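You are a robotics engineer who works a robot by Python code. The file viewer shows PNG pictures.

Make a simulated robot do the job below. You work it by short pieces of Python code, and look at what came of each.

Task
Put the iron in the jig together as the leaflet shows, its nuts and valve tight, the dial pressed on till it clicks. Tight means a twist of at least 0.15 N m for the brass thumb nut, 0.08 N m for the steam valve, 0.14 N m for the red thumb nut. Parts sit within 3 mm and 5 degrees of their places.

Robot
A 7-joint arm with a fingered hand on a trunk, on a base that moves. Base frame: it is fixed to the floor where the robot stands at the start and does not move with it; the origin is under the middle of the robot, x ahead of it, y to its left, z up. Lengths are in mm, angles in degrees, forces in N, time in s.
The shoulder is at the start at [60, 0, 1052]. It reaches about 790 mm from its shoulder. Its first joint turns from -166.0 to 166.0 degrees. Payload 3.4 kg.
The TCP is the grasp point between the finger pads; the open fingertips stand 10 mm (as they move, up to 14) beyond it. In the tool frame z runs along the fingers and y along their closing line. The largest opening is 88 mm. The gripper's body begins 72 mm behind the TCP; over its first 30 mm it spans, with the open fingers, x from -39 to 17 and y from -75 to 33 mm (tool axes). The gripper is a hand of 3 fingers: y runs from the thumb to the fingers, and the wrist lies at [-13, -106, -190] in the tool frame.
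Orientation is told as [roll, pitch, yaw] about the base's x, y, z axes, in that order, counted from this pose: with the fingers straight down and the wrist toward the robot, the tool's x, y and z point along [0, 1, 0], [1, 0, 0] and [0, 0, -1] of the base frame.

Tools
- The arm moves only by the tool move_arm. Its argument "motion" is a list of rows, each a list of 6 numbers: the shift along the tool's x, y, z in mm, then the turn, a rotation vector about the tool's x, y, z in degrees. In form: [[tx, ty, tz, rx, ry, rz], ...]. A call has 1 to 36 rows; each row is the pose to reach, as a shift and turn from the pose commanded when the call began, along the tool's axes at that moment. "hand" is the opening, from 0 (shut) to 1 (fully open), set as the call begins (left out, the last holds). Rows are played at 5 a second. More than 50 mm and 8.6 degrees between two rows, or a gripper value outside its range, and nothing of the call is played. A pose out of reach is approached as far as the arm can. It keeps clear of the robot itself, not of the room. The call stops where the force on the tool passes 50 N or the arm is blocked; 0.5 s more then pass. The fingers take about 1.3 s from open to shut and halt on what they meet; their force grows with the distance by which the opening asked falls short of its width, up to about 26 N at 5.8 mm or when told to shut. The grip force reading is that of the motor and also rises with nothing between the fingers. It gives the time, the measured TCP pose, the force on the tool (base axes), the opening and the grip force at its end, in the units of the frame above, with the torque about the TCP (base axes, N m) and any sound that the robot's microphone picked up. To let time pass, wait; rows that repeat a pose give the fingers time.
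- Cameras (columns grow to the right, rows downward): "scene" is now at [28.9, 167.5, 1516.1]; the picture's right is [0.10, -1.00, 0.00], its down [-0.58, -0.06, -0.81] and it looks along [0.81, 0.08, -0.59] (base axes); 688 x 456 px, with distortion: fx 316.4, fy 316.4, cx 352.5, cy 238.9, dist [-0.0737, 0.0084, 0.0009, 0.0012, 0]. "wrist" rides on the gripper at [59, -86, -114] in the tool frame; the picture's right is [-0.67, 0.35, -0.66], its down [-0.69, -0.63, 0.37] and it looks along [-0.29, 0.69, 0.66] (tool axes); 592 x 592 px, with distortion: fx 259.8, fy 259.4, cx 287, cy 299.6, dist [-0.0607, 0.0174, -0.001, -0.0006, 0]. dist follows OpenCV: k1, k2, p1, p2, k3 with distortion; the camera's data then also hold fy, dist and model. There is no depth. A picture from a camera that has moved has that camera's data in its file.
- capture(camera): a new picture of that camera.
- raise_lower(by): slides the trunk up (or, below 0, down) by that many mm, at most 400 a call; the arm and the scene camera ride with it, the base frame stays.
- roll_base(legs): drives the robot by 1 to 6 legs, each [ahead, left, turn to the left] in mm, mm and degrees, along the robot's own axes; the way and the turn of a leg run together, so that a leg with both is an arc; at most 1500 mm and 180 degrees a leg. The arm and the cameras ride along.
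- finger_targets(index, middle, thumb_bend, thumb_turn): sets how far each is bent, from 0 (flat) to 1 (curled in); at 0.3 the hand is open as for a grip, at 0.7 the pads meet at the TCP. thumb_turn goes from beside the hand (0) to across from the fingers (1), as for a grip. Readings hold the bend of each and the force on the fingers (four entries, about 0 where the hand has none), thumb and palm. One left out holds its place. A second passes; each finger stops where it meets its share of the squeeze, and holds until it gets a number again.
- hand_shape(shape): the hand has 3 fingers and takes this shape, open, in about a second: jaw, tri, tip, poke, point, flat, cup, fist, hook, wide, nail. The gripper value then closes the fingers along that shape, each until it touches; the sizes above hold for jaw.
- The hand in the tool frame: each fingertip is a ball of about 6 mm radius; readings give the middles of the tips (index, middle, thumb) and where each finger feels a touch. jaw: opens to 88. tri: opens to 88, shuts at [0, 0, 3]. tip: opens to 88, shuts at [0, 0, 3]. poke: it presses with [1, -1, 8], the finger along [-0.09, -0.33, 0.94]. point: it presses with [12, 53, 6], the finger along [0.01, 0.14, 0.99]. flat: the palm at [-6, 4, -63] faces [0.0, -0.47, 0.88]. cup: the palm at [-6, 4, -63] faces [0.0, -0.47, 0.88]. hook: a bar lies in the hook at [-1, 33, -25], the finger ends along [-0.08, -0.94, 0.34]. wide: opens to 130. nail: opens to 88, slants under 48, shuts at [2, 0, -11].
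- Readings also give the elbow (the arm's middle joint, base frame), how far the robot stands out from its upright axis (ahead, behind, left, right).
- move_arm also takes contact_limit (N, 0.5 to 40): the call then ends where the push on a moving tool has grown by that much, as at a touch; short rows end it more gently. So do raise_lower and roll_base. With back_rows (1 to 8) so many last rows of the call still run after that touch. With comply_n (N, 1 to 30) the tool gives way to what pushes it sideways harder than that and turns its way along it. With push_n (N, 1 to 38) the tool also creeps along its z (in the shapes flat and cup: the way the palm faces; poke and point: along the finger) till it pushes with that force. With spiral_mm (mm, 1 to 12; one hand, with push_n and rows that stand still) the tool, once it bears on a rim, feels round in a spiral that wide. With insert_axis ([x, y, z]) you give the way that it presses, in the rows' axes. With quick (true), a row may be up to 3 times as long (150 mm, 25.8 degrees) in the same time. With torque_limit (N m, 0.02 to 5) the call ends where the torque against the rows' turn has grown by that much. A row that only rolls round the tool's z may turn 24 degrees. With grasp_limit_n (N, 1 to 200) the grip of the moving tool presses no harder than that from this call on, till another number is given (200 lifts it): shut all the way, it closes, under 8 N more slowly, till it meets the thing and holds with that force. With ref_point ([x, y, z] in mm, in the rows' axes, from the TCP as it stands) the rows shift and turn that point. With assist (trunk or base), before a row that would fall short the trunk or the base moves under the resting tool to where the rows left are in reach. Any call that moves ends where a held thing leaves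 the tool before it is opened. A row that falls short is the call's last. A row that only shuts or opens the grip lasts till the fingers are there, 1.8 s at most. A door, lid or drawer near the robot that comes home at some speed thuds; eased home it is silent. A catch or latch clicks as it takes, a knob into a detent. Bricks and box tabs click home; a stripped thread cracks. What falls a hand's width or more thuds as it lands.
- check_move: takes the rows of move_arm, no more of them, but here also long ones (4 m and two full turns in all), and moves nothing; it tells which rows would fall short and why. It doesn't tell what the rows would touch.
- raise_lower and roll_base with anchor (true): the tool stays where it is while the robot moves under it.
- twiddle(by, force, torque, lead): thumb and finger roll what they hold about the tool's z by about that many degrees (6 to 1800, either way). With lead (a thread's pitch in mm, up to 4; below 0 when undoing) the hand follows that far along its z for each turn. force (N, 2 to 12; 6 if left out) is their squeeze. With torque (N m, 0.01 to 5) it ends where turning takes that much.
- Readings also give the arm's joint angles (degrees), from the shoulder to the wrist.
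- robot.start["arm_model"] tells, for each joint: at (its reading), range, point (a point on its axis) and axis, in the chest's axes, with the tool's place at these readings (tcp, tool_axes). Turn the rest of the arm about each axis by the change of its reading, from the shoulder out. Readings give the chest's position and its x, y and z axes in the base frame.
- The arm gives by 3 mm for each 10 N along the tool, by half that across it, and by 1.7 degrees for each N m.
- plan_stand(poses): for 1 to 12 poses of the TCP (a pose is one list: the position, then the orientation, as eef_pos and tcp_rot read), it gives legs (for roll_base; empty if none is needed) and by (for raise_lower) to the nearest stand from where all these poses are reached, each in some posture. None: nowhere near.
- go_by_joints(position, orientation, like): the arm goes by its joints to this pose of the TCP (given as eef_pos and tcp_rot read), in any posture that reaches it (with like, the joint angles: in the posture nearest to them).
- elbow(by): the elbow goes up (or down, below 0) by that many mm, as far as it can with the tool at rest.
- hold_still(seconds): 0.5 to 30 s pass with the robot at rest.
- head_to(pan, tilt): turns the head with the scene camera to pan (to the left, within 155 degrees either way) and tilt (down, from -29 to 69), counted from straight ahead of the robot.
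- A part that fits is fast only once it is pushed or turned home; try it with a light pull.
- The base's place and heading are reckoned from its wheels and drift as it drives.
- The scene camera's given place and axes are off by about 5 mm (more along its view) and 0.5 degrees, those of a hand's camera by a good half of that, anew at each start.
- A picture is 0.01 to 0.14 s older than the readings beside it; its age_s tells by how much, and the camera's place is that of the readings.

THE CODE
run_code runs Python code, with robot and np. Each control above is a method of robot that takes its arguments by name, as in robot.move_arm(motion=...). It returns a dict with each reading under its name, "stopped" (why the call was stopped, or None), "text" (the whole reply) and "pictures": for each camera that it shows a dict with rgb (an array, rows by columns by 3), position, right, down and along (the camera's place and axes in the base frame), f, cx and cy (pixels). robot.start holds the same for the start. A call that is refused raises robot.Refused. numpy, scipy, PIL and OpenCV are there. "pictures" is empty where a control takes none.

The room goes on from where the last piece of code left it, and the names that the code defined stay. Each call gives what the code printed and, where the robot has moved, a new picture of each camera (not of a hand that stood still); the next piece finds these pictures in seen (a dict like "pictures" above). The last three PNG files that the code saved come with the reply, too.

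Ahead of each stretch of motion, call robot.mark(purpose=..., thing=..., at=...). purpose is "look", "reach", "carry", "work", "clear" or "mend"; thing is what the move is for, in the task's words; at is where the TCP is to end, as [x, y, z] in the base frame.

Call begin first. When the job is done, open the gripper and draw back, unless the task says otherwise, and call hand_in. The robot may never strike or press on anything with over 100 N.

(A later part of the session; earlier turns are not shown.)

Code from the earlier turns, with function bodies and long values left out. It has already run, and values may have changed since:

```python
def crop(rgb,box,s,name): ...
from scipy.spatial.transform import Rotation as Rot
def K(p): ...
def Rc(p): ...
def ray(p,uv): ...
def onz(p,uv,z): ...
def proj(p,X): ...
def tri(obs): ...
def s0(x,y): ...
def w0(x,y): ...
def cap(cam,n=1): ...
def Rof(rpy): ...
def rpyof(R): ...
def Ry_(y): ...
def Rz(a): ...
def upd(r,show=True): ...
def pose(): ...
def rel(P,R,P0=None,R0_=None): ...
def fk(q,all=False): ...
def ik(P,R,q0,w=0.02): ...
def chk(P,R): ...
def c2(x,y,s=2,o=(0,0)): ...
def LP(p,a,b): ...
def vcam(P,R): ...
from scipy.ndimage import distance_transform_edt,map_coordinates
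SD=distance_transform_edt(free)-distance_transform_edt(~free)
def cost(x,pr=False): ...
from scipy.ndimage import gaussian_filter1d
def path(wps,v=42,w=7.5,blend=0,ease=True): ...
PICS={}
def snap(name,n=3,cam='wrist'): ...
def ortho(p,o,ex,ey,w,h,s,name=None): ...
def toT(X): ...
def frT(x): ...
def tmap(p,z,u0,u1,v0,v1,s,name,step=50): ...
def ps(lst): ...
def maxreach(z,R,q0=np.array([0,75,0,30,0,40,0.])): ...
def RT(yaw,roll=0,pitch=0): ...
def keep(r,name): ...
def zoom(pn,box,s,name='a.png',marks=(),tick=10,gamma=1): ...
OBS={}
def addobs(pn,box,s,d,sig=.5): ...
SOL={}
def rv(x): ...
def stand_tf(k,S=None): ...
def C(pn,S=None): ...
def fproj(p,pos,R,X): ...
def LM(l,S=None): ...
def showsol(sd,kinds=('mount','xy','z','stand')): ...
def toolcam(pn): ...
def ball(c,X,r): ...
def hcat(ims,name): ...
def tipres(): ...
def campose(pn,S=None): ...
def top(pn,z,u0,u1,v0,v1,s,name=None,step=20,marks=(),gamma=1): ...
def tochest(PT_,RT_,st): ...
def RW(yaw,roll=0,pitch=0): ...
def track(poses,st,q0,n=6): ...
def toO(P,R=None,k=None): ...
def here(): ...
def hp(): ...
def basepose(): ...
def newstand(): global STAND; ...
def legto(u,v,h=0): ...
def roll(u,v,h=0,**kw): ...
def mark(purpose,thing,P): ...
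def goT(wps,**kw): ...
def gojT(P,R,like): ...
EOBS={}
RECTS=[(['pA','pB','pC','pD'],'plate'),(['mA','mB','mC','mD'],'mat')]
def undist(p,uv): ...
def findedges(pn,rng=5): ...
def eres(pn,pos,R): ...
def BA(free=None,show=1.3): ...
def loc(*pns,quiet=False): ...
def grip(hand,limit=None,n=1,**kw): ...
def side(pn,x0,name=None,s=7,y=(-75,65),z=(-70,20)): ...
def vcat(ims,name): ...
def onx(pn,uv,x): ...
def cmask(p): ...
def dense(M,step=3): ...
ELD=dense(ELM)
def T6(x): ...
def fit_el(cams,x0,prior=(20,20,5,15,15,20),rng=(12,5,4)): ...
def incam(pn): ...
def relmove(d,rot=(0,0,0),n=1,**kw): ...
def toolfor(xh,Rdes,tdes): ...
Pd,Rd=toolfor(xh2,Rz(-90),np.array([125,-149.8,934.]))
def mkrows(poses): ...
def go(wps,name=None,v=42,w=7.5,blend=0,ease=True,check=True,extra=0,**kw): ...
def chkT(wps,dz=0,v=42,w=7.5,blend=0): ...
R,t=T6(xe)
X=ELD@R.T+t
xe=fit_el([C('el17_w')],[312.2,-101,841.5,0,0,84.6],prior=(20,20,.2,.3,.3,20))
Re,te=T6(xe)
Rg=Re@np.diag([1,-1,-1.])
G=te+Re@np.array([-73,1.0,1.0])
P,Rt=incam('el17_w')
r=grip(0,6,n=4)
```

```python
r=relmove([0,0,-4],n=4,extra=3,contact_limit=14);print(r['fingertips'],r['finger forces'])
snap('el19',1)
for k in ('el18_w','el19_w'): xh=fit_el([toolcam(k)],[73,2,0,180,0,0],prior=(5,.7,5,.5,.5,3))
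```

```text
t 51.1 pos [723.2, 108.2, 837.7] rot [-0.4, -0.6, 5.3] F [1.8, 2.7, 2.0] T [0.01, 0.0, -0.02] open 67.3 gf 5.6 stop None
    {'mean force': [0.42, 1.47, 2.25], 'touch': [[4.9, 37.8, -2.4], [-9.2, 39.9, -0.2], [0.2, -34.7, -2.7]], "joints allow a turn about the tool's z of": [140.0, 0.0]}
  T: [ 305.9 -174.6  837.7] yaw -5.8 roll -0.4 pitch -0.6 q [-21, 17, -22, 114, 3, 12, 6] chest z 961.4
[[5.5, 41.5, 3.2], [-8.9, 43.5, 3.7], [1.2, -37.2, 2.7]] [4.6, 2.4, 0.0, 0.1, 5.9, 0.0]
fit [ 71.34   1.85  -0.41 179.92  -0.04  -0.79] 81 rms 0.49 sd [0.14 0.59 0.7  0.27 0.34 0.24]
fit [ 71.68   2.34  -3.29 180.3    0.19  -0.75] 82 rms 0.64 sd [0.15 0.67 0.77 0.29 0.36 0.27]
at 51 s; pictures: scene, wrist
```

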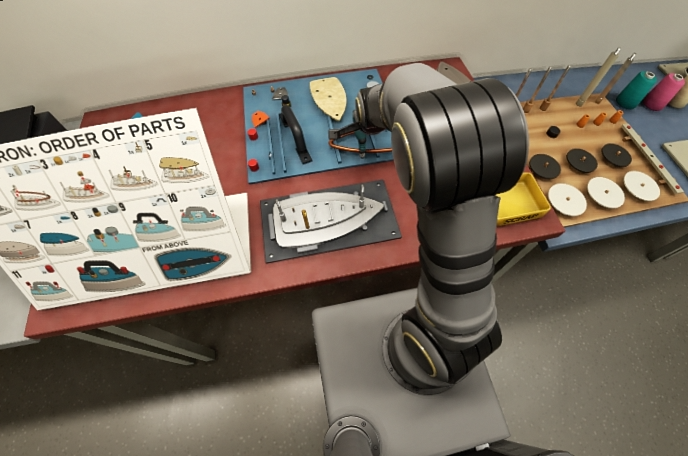

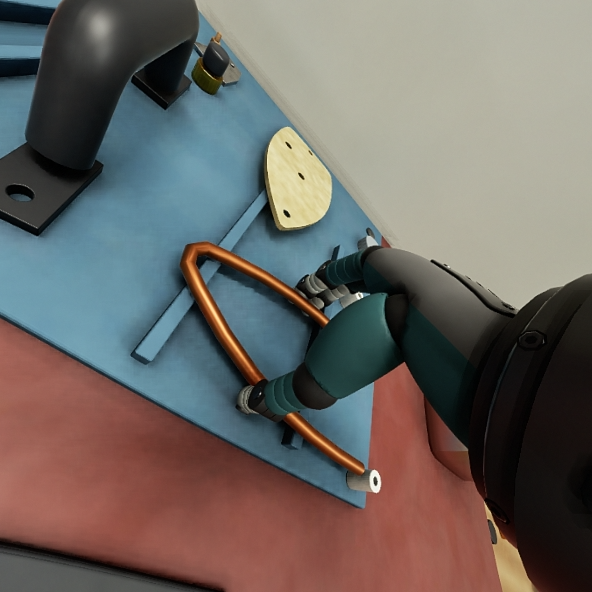

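```python
mark('carry','heating element',(125,-78,848))
r=relmove([0,0,14],n=4,extra=3);print(r['fingertips'],r['finger forces'])
snap('el20',1);xh=fit_el([toolcam('el20_w')],xh,prior=(5,.5,5,3,3,3))
r=upd(robot.hold_still(seconds=2));print(r['fingertips'],r['finger forces'])
snap('el21',1);xh2=fit_el([toolcam('el21_w')],xh,prior=(5,.5,5,3,3,3))
```

```text
t 52.6 pos [723.7, 110.3, 851.8] rot [-0.4, -0.6, 5.3] F [0.1, -0.1, -1.0] T [-0.01, 0.0, -0.01] open 67.1 gf 6.1 stop None
    {'mean force': [-0.21, 0.08, -0.82], 'touch': [[4.5, 37.4, -1.9], [-9.0, 40.5, -1.5], [0.5, -33.8, -2.3]], "joints allow a turn about the tool's z of": [140.0, 0.0]}
  T: [ 306.8 -172.6  851.8] yaw -5.8 roll -0.4 pitch -0.6 q [-23, 16, -23, 114, 2, 15, 7] chest z 961.4
[[5.5, 41.5, 3.2], [-8.9, 43.5, 3.7], [1.2, -37.2, 2.7]] [4.4, 2.2, 0.0, 0.0, 6.7, 0.0]
fit [ 71.03   2.23   3.86 179.87  -4.36  -1.26] 82 rms 0.58 sd [0.14 0.51 0.63 0.31 0.45 0.28]
t 54.6 pos [723.5, 110.5, 851.7] rot [-0.4, -0.6, 5.3] F [-0.4, 0.5, -0.5] T [-0.02, -0.01, 0.0] open 67.1 gf 6.3 stop None
    {'mean force': [0.11, -0.19, -1.11], 'touch': [[5.3, 38.1, -1.5], [-8.5, 39.9, -1.4], [-0.2, -34.4, -2.3]]}
[[5.5, 41.5, 3.2], [-8.9, 43.5, 3.7], [1.2, -37.2, 2.7]] [4.4, 2.1, 0.0, 0.1, 6.6, 0.1]
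fit [ 71.04   2.21   3.87 179.85  -4.41  -1.23] 82 rms 0.55 sd [0.14 0.49 0.61 0.32 0.45 0.28]
at 55 s; pictures: scene, wrist
```

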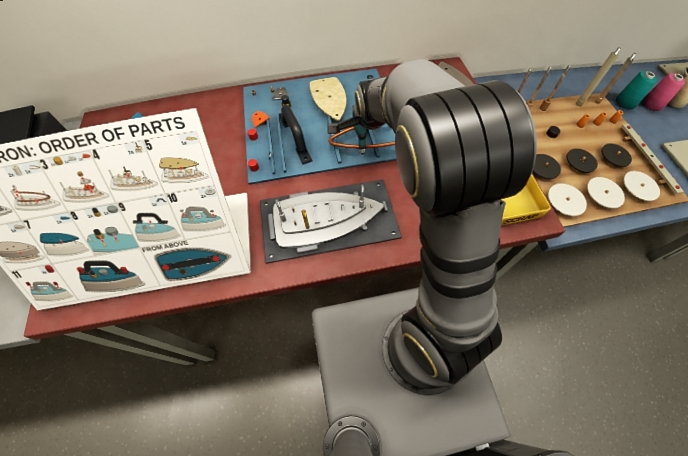

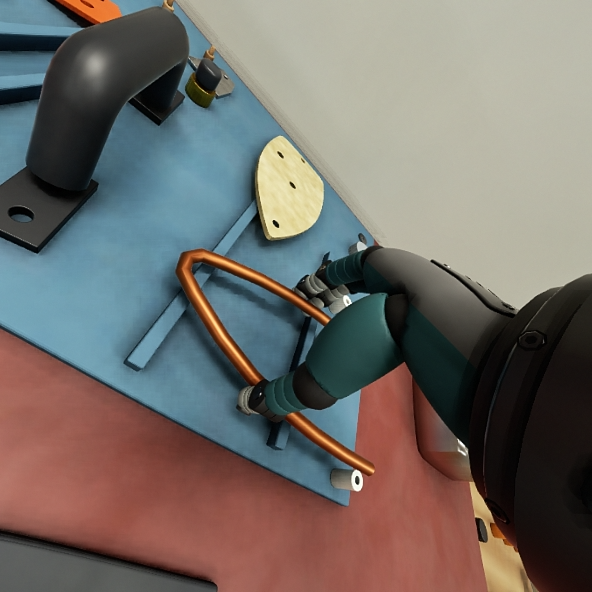

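```python
P,R=here()
r=goT([(P+[0,0,16],R),((285,-172,882),RW(20,-2)),((255,-165,905),RW(90,-4))],v=12,w=6,blend=1.5)
print(r['fingertips'],r['finger forces'])
snap('el22',2);xh2=fit_el([toolcam('el22_w')],xh2,prior=(5,.5,5,3,3,3))
```

```text
t 59.0 pos [671.6, 107.2, 905.3] rot [-3.8, 0.0, 101.2] F [-0.2, -0.6, -1.7] T [-0.01, 0.02, 0.02] open 66.7 gf 6.1 stop None
    {'touch': [[4.1, 38.1, -0.1], [-9.2, 38.7, -0.7], [0.2, -34.5, -1.8]], "joints allow a turn about the tool's z of": [70.0, -100.0]}
  T: [ 255.  -165.6  905.3] yaw 90.1 roll -3.8 pitch 0.0 q [17, 23, 7, 91, 36, 74, -115] chest z 961.4
[[3.8, 41.2, 3.6], [-8.5, 41.8, 3.9], [-0.4, -38.3, 2.1]] [4.4, 2.1, 0.0, 0.0, 6.4, 0.0]
fit [ 70.67   2.23   4.65 181.46  -6.54   0.01] 68 rms 0.7 sd [0.15 0.49 0.62 0.45 0.75 0.51]
at 59 s; pictures: scene, wrist
```

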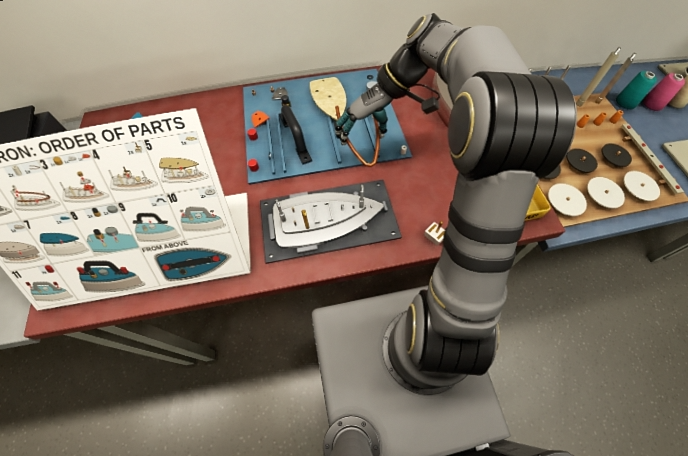

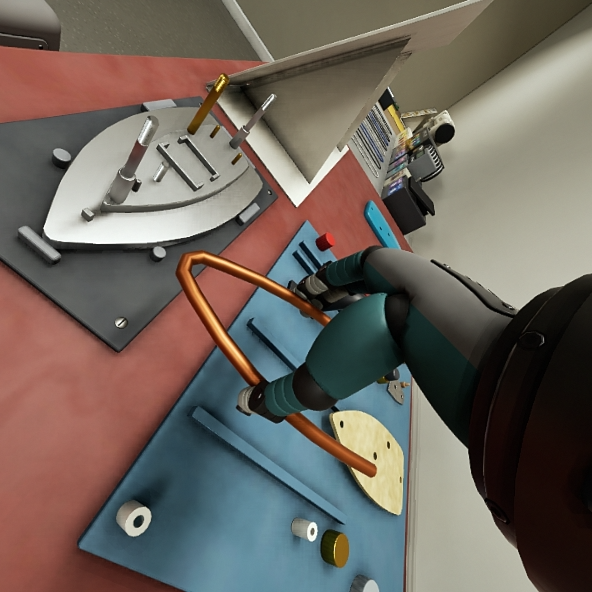

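```python
def ovl(pn,box,s,name='a.png',lms=None,gamma=1):
    c=C(pn);ls=lms or sorted({l for _,l in OBS});X=np.array([LM(l) for l in ls]);ok=(X-c['position'])@c['along']>10
    return zoom(pn,box,s,name,[(proj(c,X[ok]),(0,255,0))],gamma=gamma)
findedges('el22_w',5);BA(lambda k:k==('noise','el22_w'));print(SOL[('noise','el22_w')])
ovl('el22_w',(40,60,290,275),6);
```

```text
el22_w [('pB:plate', 'pC:plate', -0.6), ('mD:table', 'mA:table', -1.1)]
[-0.41 -0.77  0.04 -0.03 -0.1   0.04]
at 59 s; pictures: a.png
```

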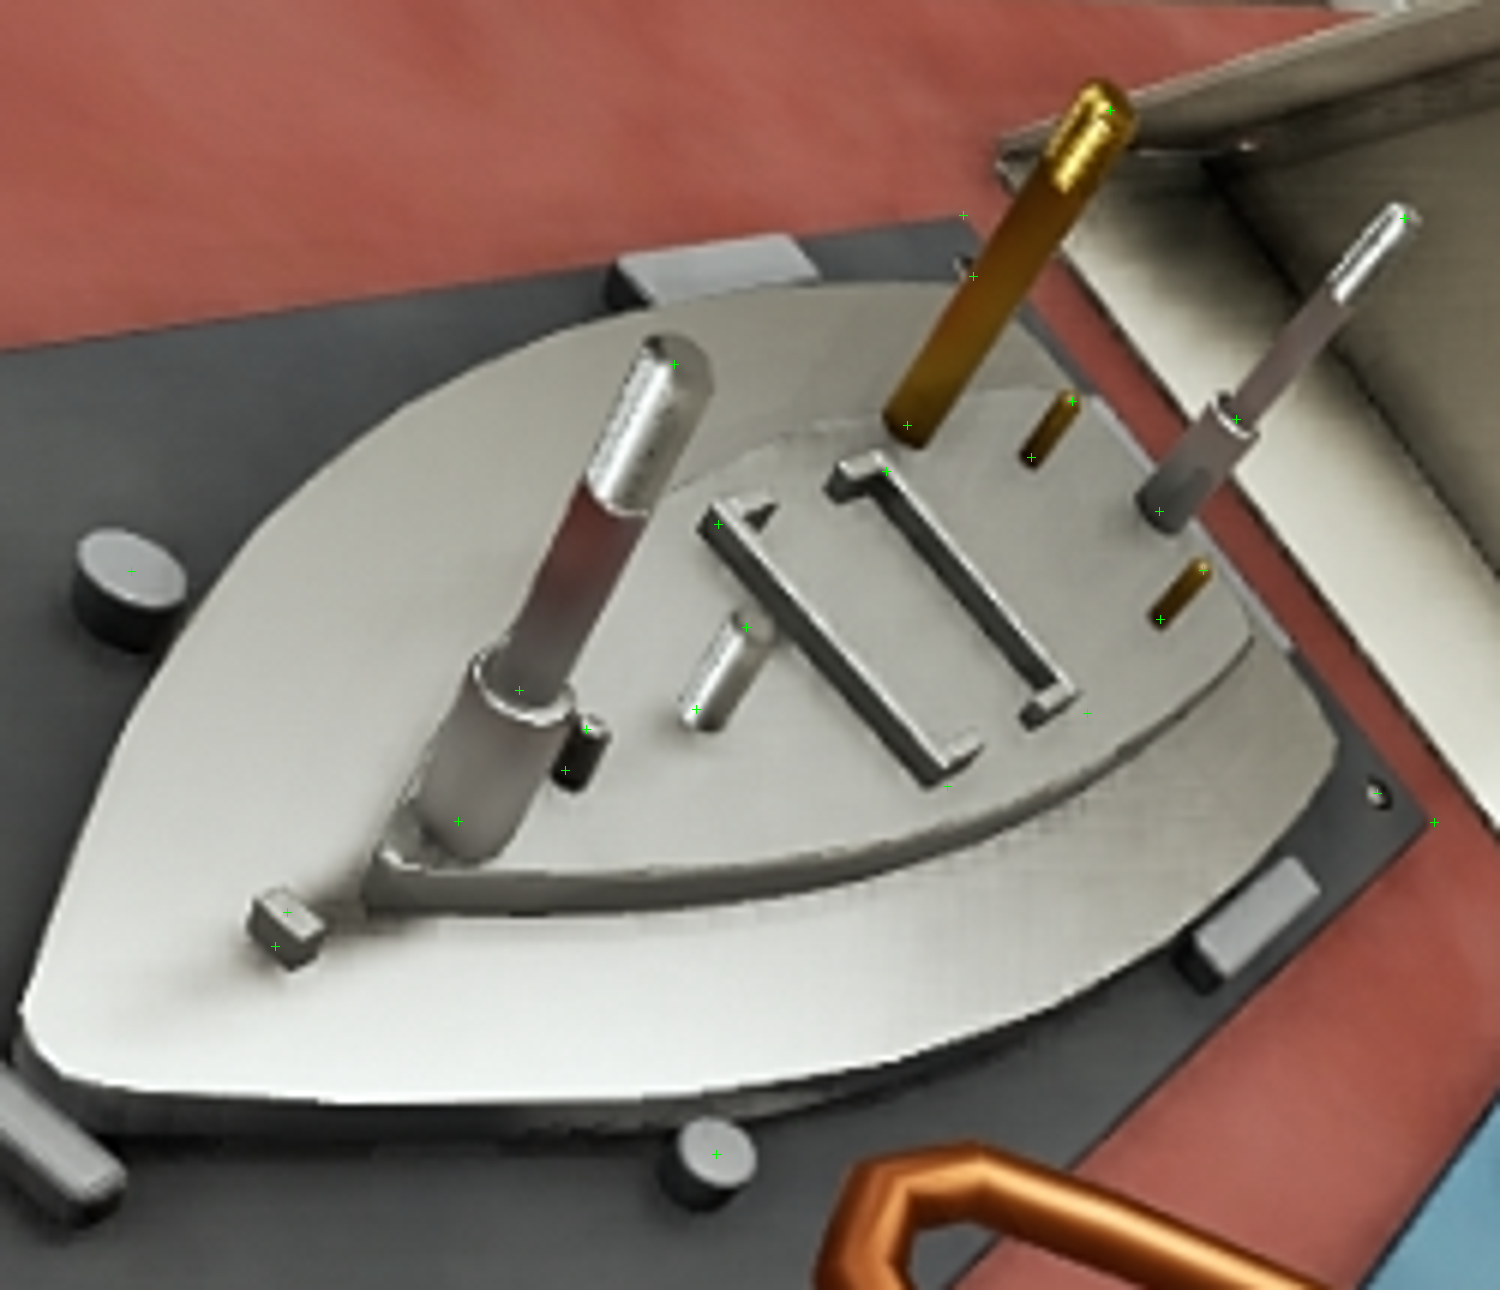

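```python
addobs('el22_w',(40,60),6,{'fs:stud':(680,365,.8),'fs:sh':(524,687),'fs:boss':(465,820,.8),'rs:stud':(1406,215),'rs:sh':(1236,416),'rs:boss':(1159,510),'pipe:pipe':(1110,105),'pipe:boss':(907,426),'pin1:pin':(1071,400),'pin1:boss':(1030,459),'pin2:pin':(1204,567),'pin2:boss':(1159,620),'ls:ls':(752,628),'ls:boss':(702,712),'lp:lp':(594,728),'lp:boss':(568,776),'np:np':(288,908),'post1:post':(131,571),'post2:post':(716,1153),'scB:scr':(1378,794),'pB:plate':(1429,821),'pA:plate':(966,216),'k1:k':(882,448),'k2:k':(1079,691),'k3:k':(948,768),'k4:k':(713,503)})
addobs('jig1_w',(130,290),8,{'pD:plate':None})
def findedges(pn,rng=5):
    p=PICS[pn];pos,R=campose(pn);a=p['rgb'].astype(float);rg=a[...,0]-a[...,1];bl=a[...,2];out=[];H,W=rg.shape
    for cs,zt in RECTS:
        cen=np.mean([LM(c+':'+zt) for c in cs],0)
        for i in range(4):
            ca,cb=cs[i],cs[(i+1)%4];A,B=LM(ca+':'+zt),LM(cb+':'+zt);n=np.cross(B-A,[0,0,1]);n/=np.linalg.norm(n)
            if n@(A-cen)<0:n=-n
            vis=n@(pos-A)>0;blue=vis and zt=='mat' and pn[-1]=='w';z='table' if vis and not blue else zt;A,B=LM(ca+':'+z),LM(cb+':'+z)
            X=A+np.linspace(.03,.97,70)[:,None]*(B-A);Xc=(X-pos)@R;X=X[(Xc[:,2]>20)&(np.hypot(Xc[:,0],Xc[:,1])<1.7*Xc[:,2])]
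            if not len(X): continue
            uv=fproj(p,pos,R,X);t=fproj(p,pos,R,X+(B-A)*1e-3)-uv;t/=np.linalg.norm(t,axis=1)[:,None];nn=np.c_[-t[:,1],t[:,0]]
            nn*=np.sign(((fproj(p,pos,R,X+n)-uv)*nn).sum(1))[:,None];found=[]
            s=np.arange(-rng-2.5,rng+2.51,.25)
            for q,tt,m in zip(uv,t,nn):
                if not(rng+4<q[0]<W-rng-5 and rng+4<q[1]<H-rng-5): continue
                if pn[-1]=='w' and SD[int(q[1]),int(q[0])]<-3: continue
                sam=lambda im:np.mean([map_coordinates(im,(q+k*tt+s[:,None]*m).T[::-1],order=1) for k in(-1.5,-.5,.5,1.5)],0)
                pr=sam(rg);pb=-sam(bl) if blue else pr
                g=gaussian_filter1d(pb,3,order=1);j=10+np.argmax(g[10:-10])
                if j<=10 or j>=len(s)-11: continue
                lo,hi=pr[j-10],pr[j+10]
                if blue:
                    if not(lo<-20 and pb[j+8]-pb[j-10]>30): continue
                elif not(hi>35 and lo<12 and hi<125): continue
                d=s[j]+.25*.5*(g[j-1]-g[j+1])/(g[j-1]-2*g[j]+g[j+1]);found.append((q+d*m,d,q@t[0]))
            if len(found)<5: continue
            d=np.array([f[1] for f in found]);x=np.array([f[2] for f in found]);ok=np.abs(d-np.median(d))<3
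            for _ in range(3):
                if ok.sum()<4: break
                c=np.polyfit(x[ok],d[ok],1);ok=np.abs(d-np.polyval(c,x))<.7
            f=[ff[0] for ff,o in zip(found,ok) if o]
            if len(f)<5: continue
            f=np.array(f)[np.unique(np.linspace(0,len(f)-1,min(len(f),10)).astype(int))]
            out.append((ca+':'+z,cb+':'+z,undist(p,f),f,1.6 if z=='table' else (1. if pn[-1]=='s' else .7)))
    EOBS[pn]=out
for k in ['el5_s','el6_s','el10_s','el11_s','el5_w','el6_w','el8_w','el9_w','el10_w']: EOBS.pop(k,None)
for k in list(EOBS): findedges(k,4)
sd=BA();showsol(sd);print(sd[('mount','w')],tipres()*1.5)
Pd,Rd=toolfor(xh2,Rz(-90),np.array([LM('np:np')[0],LM('np:np')[1]+6.4,931.]));print(Pd,rpyof(Rd))
r=goT([((225,-140,935),RW(125,3)),(Pd,Rd)],v=14,w=6,blend=2)
print(r['fingertips'],r['finger forces'])
snap('el23',3);xh2=fit_el([toolcam('el23_w')],xh2,prior=(5,.5,5,3,3,3))
```

```text
st_w [('mD:mat', [0.5, 1.4])]
mount w [-1.61, 1.08, -2.98, -0.4, 0.0, -0.06]±0.7; s [0.51, 0.14, 4.79, -0.48, 0.14, -0.16]±2.2
xy scA [60.9, 59.1]±0.7; scB [184.4, 59.2]±0.9; pA [48.6, 71.2]±0.7; pB [196.9, 71.7]±0.8; rs [122.6, 23.1]±0.7; pipe [96.4, -20.8]±0.6; pin1 [106.9, 1.1]±0.7; pin2 [138.9, 1.1]±0.7; mA [247.5, 94.3]±0.8; k1 [101.4, -36.6]±0.7; k3 [144.5, -72.5]±0.7; k4 [101.6, -72.9]±0.7; ls [122.8, -95.8]±0.6; lp [123.1, -118.6]±0.6; fs [123.2, -134.6]±0.6; np [122.8, -155.8]±0.7; post1 [80.7, -132.8]±0.6; scC [185.1, -187.2]±0.9; scD [61.4, -187.7]±0.7; pC [197.8, -201.7]±0.7; post2 [165.4, -132.7]±0.7; pD [48.8, -202.4]±0.7; k2 [144.3, -37.0]±0.7; mD [248.4, -284.1]±0.8; mC [588.5, -282.9]±3.4; mB [587.1, 94.9]±2.8
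z scr [827.2]±0.9; plate [826.5]±0.8; stud [916.1]±0.8; sh [872.7]±0.8; boss [849.0]±0.8; pipe [907.8]±0.8; pin [862.2]±0.9; mat [828.6]±0.8; k [853.8]±0.8; ls [865.4]±0.9; lp [857.4]±0.9; np [846.4]±0.9; sole [839.7]±1.1; post [835.7]±0.9; table [822.1]±1.0
stand 1 [-4.42, 2.6, -0.21]±0.9
[0.51 0.42 0.7  0.08 0.07 0.08] [ 0.62 -0.3   0.22  0.17  0.02  0.08 -0.71  0.28]
[124.9  -78.71 927.51] [   6.54   -1.46 -179.99]
t 62.9 pos [529.0, 167.6, 926.5] rot [6.9, -1.6, -168.9] F [-0.2, -1.1, -2.0] T [0.02, 0.01, 0.01] open 66.7 gf 5.7 stop None
    {'touch': [[3.9, 38.4, -1.2], [-8.6, 40.3, -1.3], [-1.1, -33.9, -2.3]], "joints allow a turn about the tool's z of": [160.0, -30.0]}
  T: [125.4 -79.2 926.5] yaw 180.0 roll 6.9 pitch -1.6 q [0, 22, 24, 91, 2, 106, -152] chest z 961.4
[[5.5, 41.4, 2.7], [-8.5, 41.8, 3.9], [-0.4, -38.3, 2.1]] [4.6, 1.6, 0.0, 0.1, 6.2, 0.0]
fit [ 70.46   2.15   7.43 180.6   -7.52  -0.82] 81 rms 1.03 sd [0.14 0.49 0.64 0.33 0.53 0.32]
at 63 s; pictures: scene, wrist
```

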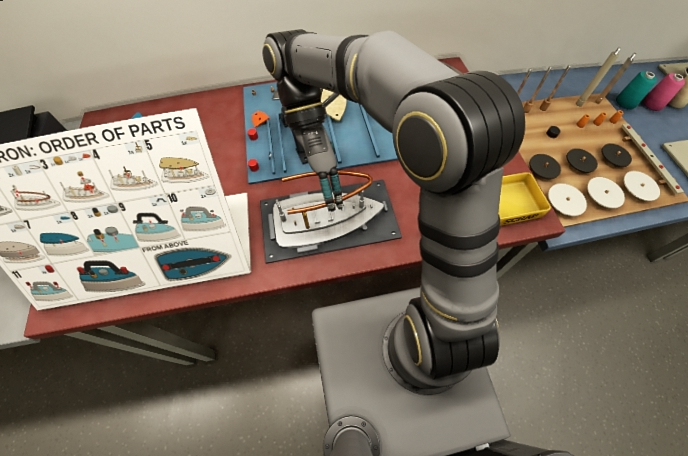

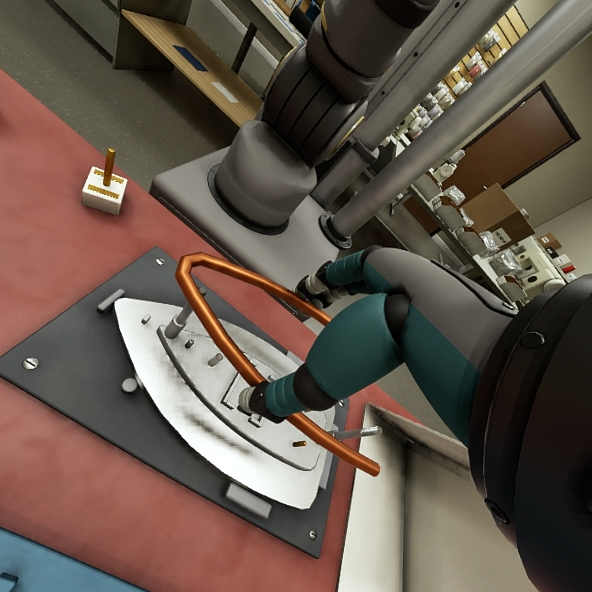

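```python
findedges('el23_w',5);BA(lambda k:k==('noise','el23_w'));print(SOL[('noise','el23_w')])
R,t=T6(xh2);X=ELD@R.T+t
c=C('el23_w');ls=sorted({l for _,l in OBS if l[0]!='m'})
mk=[(proj(c,[LM(l) for l in ls]),(0,255,0)),(proj(toolcam('el23_w'),X),(0,255,255),'l')]
zoom('el23_w',(10,235,250,420),6,'a.png',mk);zoom('el23_w',(210,380,400,570),6,'b.png',mk);
```

```text
[-0.62 -0.79 -0.22 -0.06  0.03  0.01]
at 63 s; pictures: a.png, b.png
```

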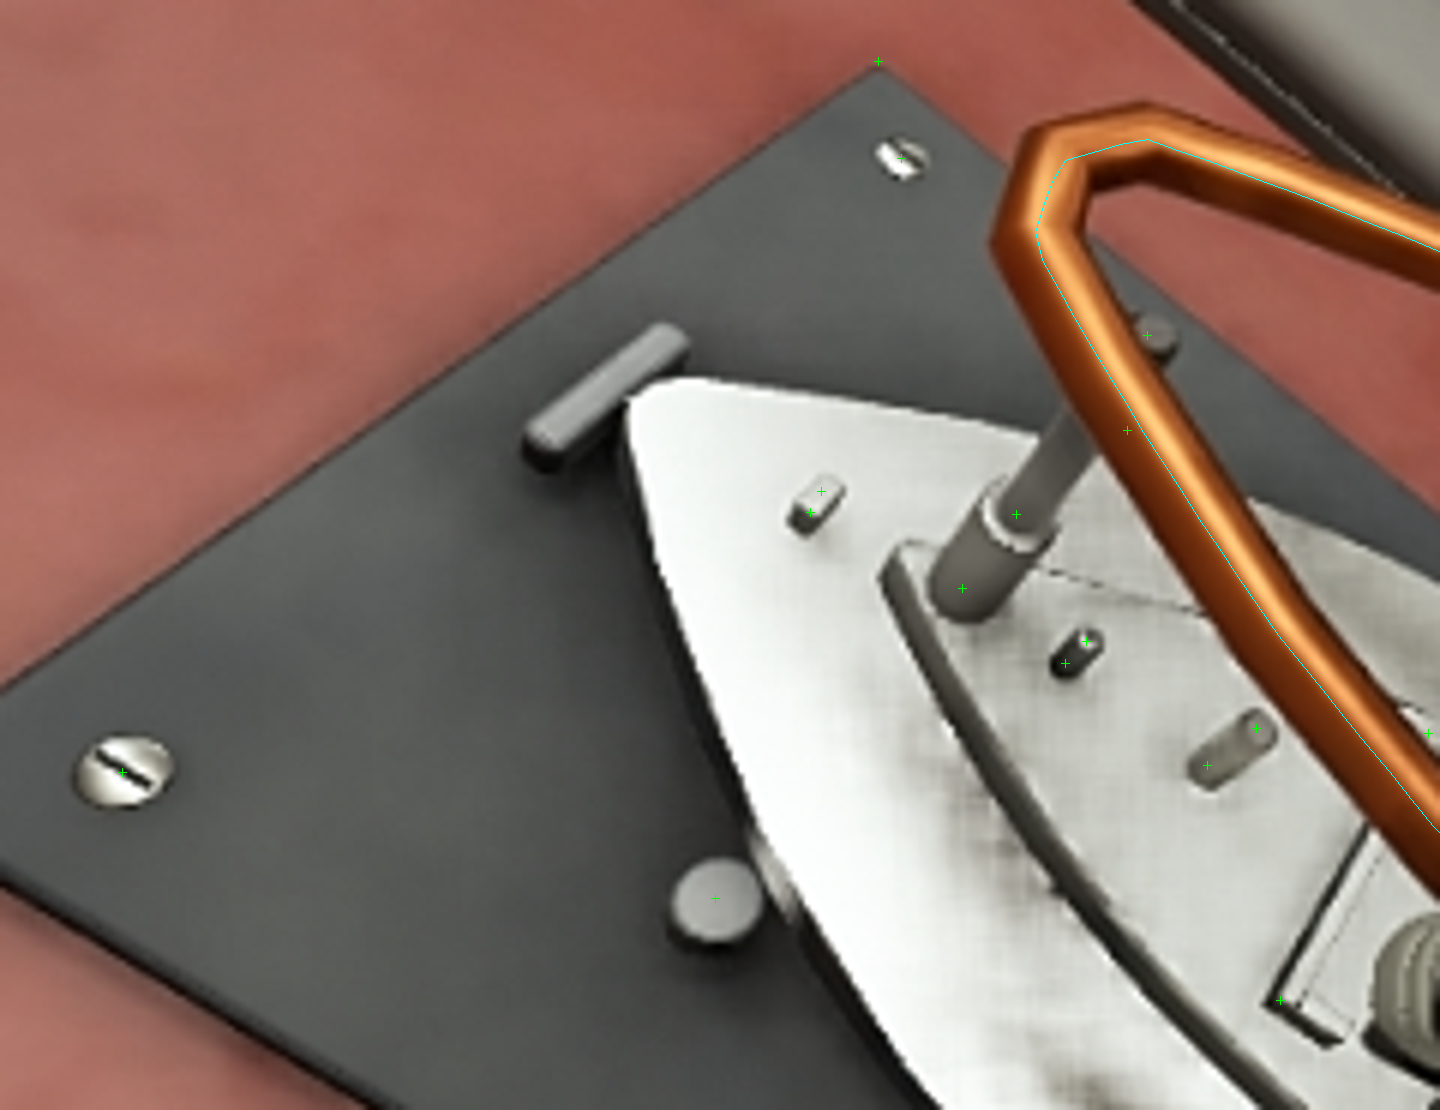

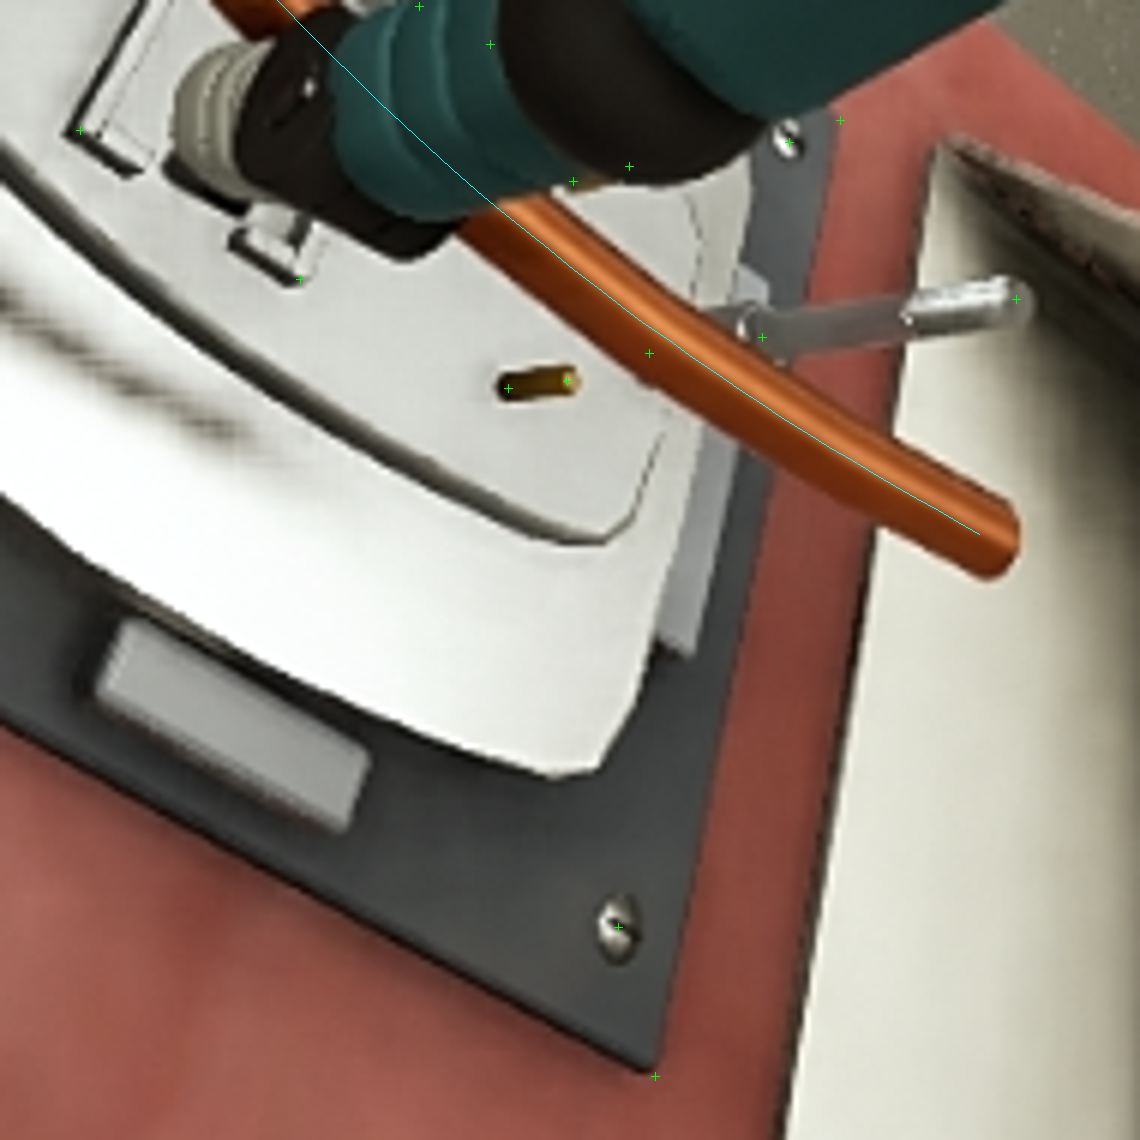

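```python
addobs('el23_w',(10,235),6,{'scC:scr':(123,772),'scD:scr':(903,159),'post2:post':(717,898),'fs:sh':(1020,513),'fs:boss':(963,589),'lp:lp':(1088,640),'lp:boss':(1067,663),'ls:ls':(1259,728),'ls:boss':(1208,767),'np:np':(823,492)})
addobs('el23_w',(210,380),6,{'scB:scr':(619,928),'scA:scr':(789,139),'pin2:pin':(571,381),'pin2:boss':(509,387),'rs:stud':(1013,301)})
for k in [k for k in OBS if k[1] in('pA:plate','pB:plate','pC:plate','pD:plate')]: OBS[k]=(*OBS[k][:2],2.)
sd=BA();showsol(sd)
def cmask(p):
    a=p['rgb'].astype(float)+1;R_,G_,B_=a[...,0],a[...,1],a[...,2];return ((B_/R_<.33)&(R_>30))|((R_-B_>45)&(G_-B_>.3*(R_-B_)))
xh2=fit_el([toolcam('el23_w')],xh2,prior=(5,.5,5,3,3,3))
AXU=np.mean([LM(k)[0] for k in('rs:sh','fs:sh','ls:ls','lp:lp')]);APX=np.array([AXU,LM('np:np')[1]+6.2,0]);print(APX)
Pd,Rd=toolfor(xh2,Rz(-90),APX+[0,0,860]);P,Rt=incam('el23_w');print(Pd,P,rpyof(Rd),rpyof(Rt))
r=relmove(Pd-P,Rot.from_matrix(Rd@Rt.T).as_rotvec(degrees=True),n=8,contact_limit=3)
snap('el24',3);xh2=fit_el([toolcam('el24_w')],xh2,prior=(5,.5,5,3,3,3));findedges('el24_w',5);BA(lambda k:k==('noise','el24_w'))
P,Rt=incam('el24_w');Rh,th=T6(xh2);print('apex',P+Rt@th,Rot.from_matrix(Rt@Rh).as_euler('xyz',degrees=True))
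ovl('el24_w',(100,220,400,540),4);
```

```text
st_w [('pD:plate', [0.4, 1.4]), ('mD:mat', [0.6, 1.4])]
mount w [-1.73, 0.9, -2.64, -0.42, -0.0, -0.01]±0.5; s [-0.02, 0.24, 4.53, -0.47, 0.16, -0.12]±2.2
xy scA [61.2, 59.1]±0.6; scB [185.0, 59.4]±0.7; pA [48.6, 71.7]±0.6; pB [197.7, 72.0]±0.7; rs [123.1, 23.2]±0.6; pipe [96.8, -20.7]±0.5; pin1 [107.3, 1.2]±0.6; pin2 [139.3, 1.3]±0.6; mA [248.2, 94.5]±0.8; k1 [101.8, -36.5]±0.6; k3 [144.9, -72.4]±0.6; k4 [101.9, -72.8]±0.6; ls [123.2, -95.7]±0.5; lp [123.4, -118.5]±0.5; fs [123.4, -134.5]±0.5; np [123.0, -155.7]±0.6; post1 [80.9, -132.7]±0.5; scC [185.4, -187.2]±0.7; scD [61.6, -187.5]±0.6; pC [198.2, -201.9]±0.7; post2 [165.7, -132.6]±0.6; pD [48.9, -202.4]±0.6; k2 [144.7, -36.9]±0.7; mD [248.8, -284.2]±0.8; mC [588.9, -283.3]±3.4; mB [588.1, 94.8]±2.7
z scr [827.0]±0.8; plate [826.1]±0.8; stud [915.8]±0.8; sh [872.5]±0.8; boss [848.8]±0.8; pipe [907.6]±0.8; pin [862.1]±0.8; mat [828.2]±0.8; k [853.6]±0.8; ls [865.2]±0.8; lp [857.2]±0.8; np [846.1]±0.9; sole [839.5]±1.1; post [835.5]±0.8; table [822.3]±1.0
stand 1 [-4.21, 2.16, -0.2]±0.8
fit [ 70.37   2.14   7.23 180.42  -7.27  -0.95] 79 rms 0.69 sd [0.13 0.48 0.62 0.32 0.5  0.3 ]
[ 123.27 -149.54    0.  ]
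[126.57 -78.87 858.24] [125.48 -79.25 926.41] [  7.28  -0.3  179.05] [  6.79  -1.61 179.89]
t 66.1 pos [529.6, 168.5, 859.2] rot [6.9, -0.2, -170.0] F [-0.1, 0.1, -0.8] T [-0.04, 0.02, 0.01] open 65.4 gf 5.8 stop None
    {'touch': [[4.0, 37.5, -1.2], [-8.5, 39.5, -1.7], [0.1, -33.9, -3.3]], "joints allow a turn about the tool's z of": [160.0, -60.0]}
  T: [126.4 -78.8 859.2] yaw 178.9 roll 6.9 pitch -0.2 q [-2, 27, 21, 97, 1, 94, -152] chest z 961.5
fit [ 70.53   2.11   6.84 180.92  -7.38  -0.81] 78 rms 0.67 sd [0.14 0.49 0.63 0.32 0.48 0.29]
apex [ 123.14 -149.2   860.78] [  0.64   0.52 -90.34]
at 66 s; pictures: scene, wrist, a.png
```

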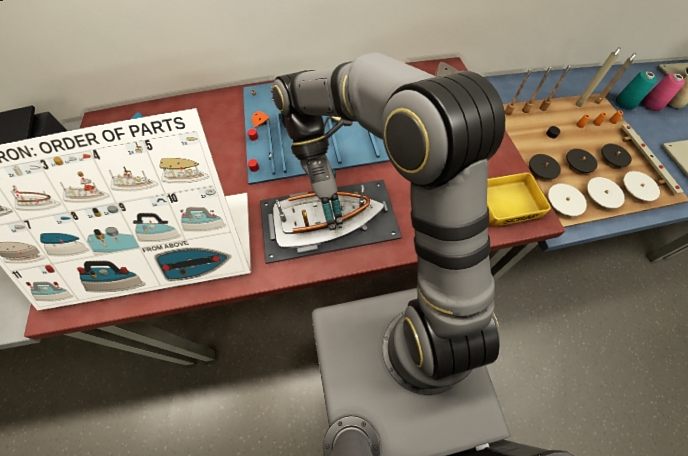

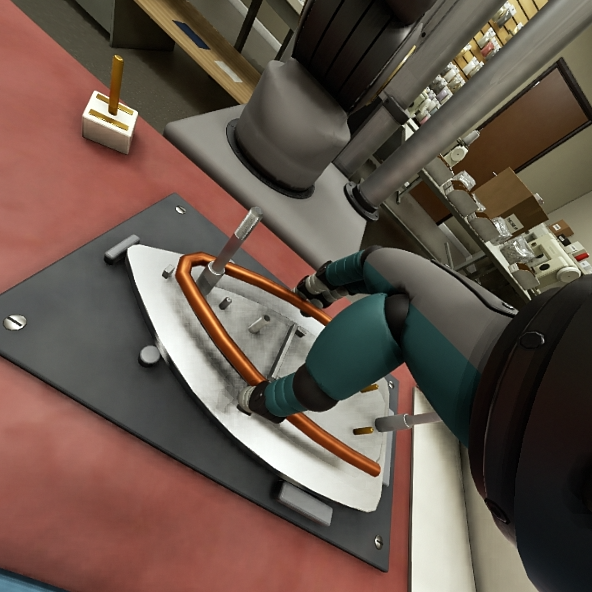

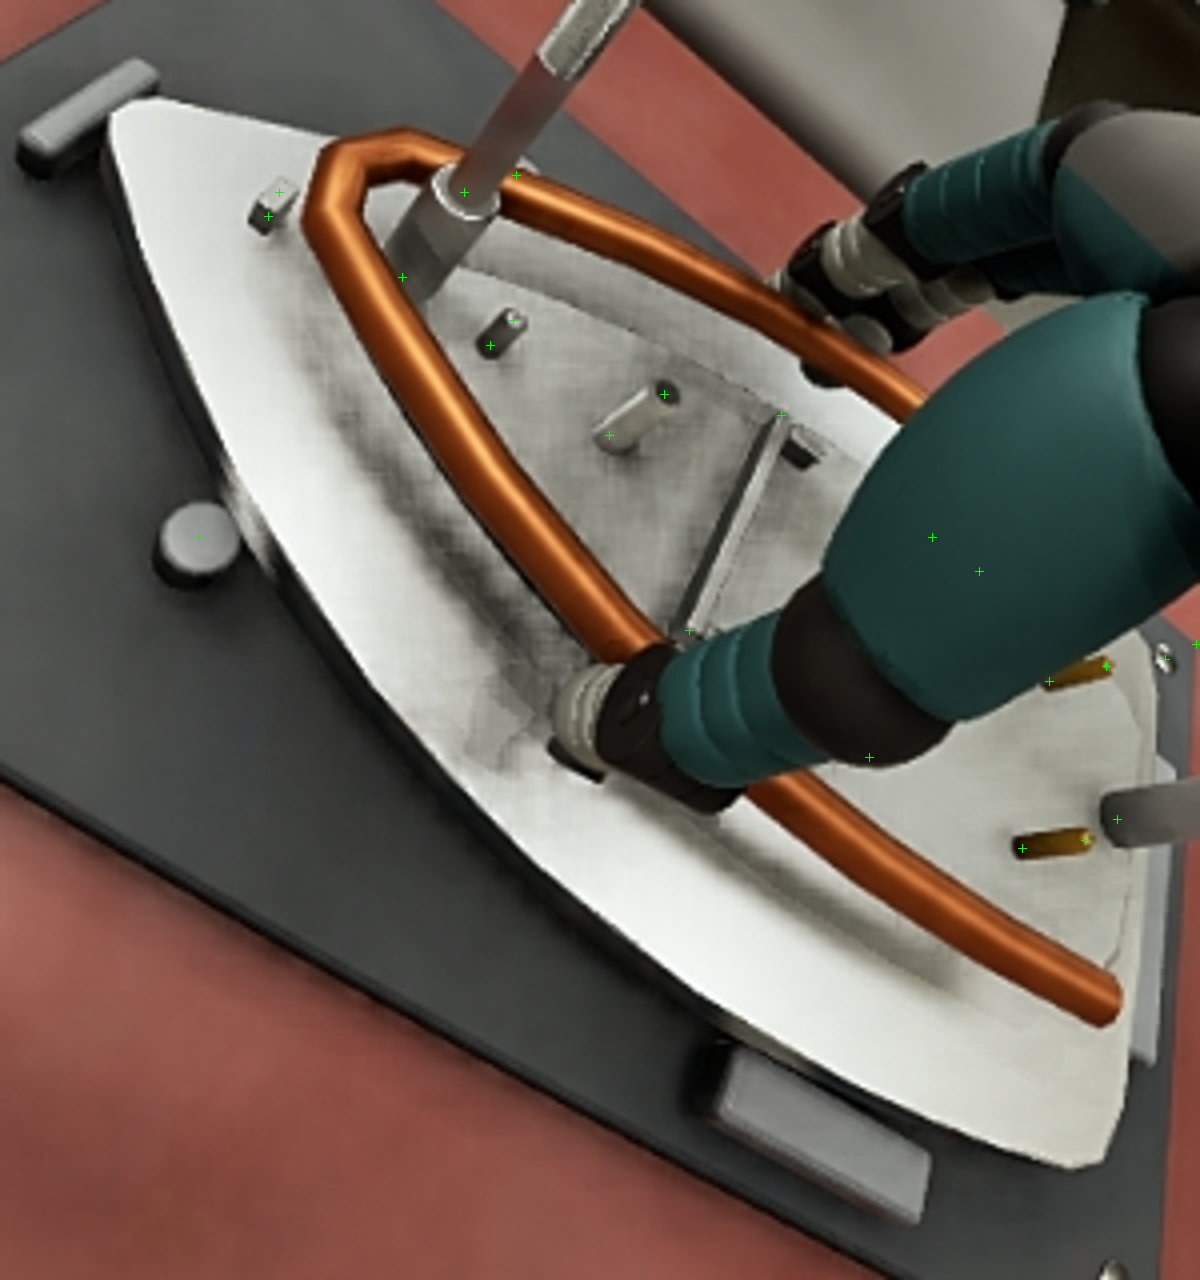

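```python
r=relmove([0,-0.2,-15],[0,0,.3],n=8,contact_limit=2.5);print(r['fingertips'],r['finger forces'])
snap('el25',2);xh3=fit_el([toolcam('el25_w')],xh2,prior=(5,.5,5,3,3,3));findedges('el25_w',5);BA(lambda k:k==('noise','el25_w'))
P,Rt=incam('el25_w');Rh,th=T6(xh3);print(P,'apex',P+Rt@th,Rot.from_matrix(Rt@Rh).as_euler('xyz',degrees=True))
```

```text
t 68.2 pos [530.0, 168.9, 849.7] rot [6.8, -0.2, -169.5] F [-0.5, -0.3, -1.8] T [-0.04, -0.02, -0.01] open 65.3 gf 6.3 stop stopped in row 8: the force on the tool changed by as much as was asked; the commanded pose now lies on the row's line, as far along as the tool got
    {'touch': [[3.8, 37.5, -1.0], [-10.9, 40.6, 0.0], [0.2, -33.6, -3.5]], "joints allow a turn about the tool's z of": [150.0, -60.0], 'stopped in row 8': "the force on the tool changed by as much as was asked; the commanded pose now lies on the row's line, as far along as the tool got"}
  T: [126.8 -78.5 849.7] yaw 179.4 roll 6.8 pitch -0.2 q [-3, 28, 21, 97, 0, 93, -153] chest z 961.4
[[5.5, 41.4, 2.7], [-8.5, 41.8, 3.9], [1.0, -37.5, 2.9]] [4.7, 1.7, 0.0, 0.1, 6.2, 0.0]
fit [ 70.5    2.04   7.19 180.79  -7.6   -0.93] 77 rms 0.74 sd [0.13 0.49 0.63 0.32 0.52 0.31]
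[126.83 -78.61 849.83] apex [ 124.03 -149.43  851.15] [  0.5    0.72 -89.69]
at 68 s; pictures: scene, wrist
```

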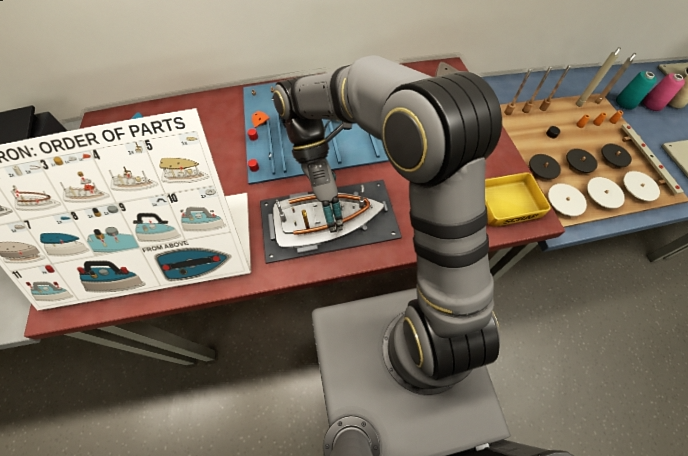

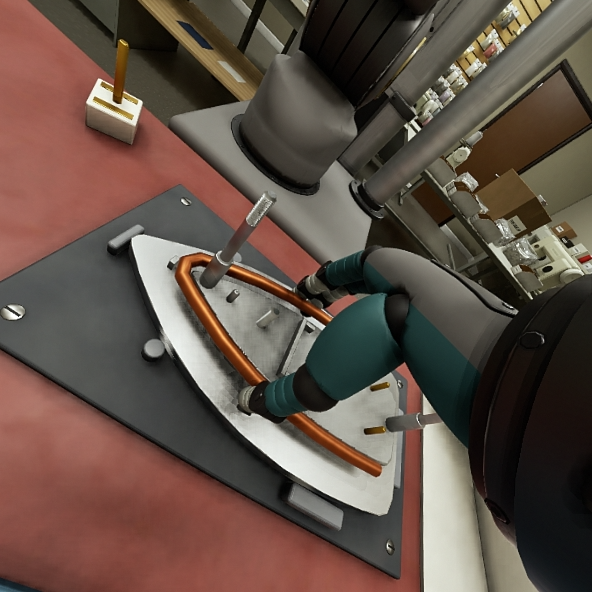

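```python
mark('clear','heating element',(127,-78,850))
r=grip(0.9,n=2)
snap('el26',3);findedges('el26_w',5);BA(lambda k:k==('noise','el26_w'))
x=fit_el([C('el26_w')],[123.3,-149.5,843,0,0,-90],prior=(5,5,5,3,3,3))
x=fit_el([C('el26_w')],[123.3,-149.5,843,0,0,-90],prior=(5,5,.3,.3,.3,3))
zoom('el26_w',(120,220,410,520),4);
```

```text
t 69.7 pos [529.9, 167.7, 849.2] rot [6.8, -0.1, -169.5] F [-1.5, 0.0, -0.2] T [-0.01, -0.02, -0.01] open 79.6 gf 0.0 stop None
    {'mean force': [-0.13, -0.09, 0.33], "joints allow a turn about the tool's z of": [150.0, -60.0]}
  tips [[4.6, 45.7, 4.1], [-9.6, 45.4, 3.1], [-0.5, -47.1, 2.8]] ff [0.0, 0.2, 0.0, 0.1, 0.1, 0.1]
fit [ 124.89 -149.62  844.75   -1.2     0.33  -89.92] 55 rms 0.51 sd [1.87 0.49 2.46 0.63 1.04 0.73]
fit [ 123.66 -149.95  843.19   -1.45    0.25  -90.11] 56 rms 0.91 sd [0.32 0.15 0.37 0.42 0.37 0.19]
at 70 s; pictures: scene, wrist, a.png
```

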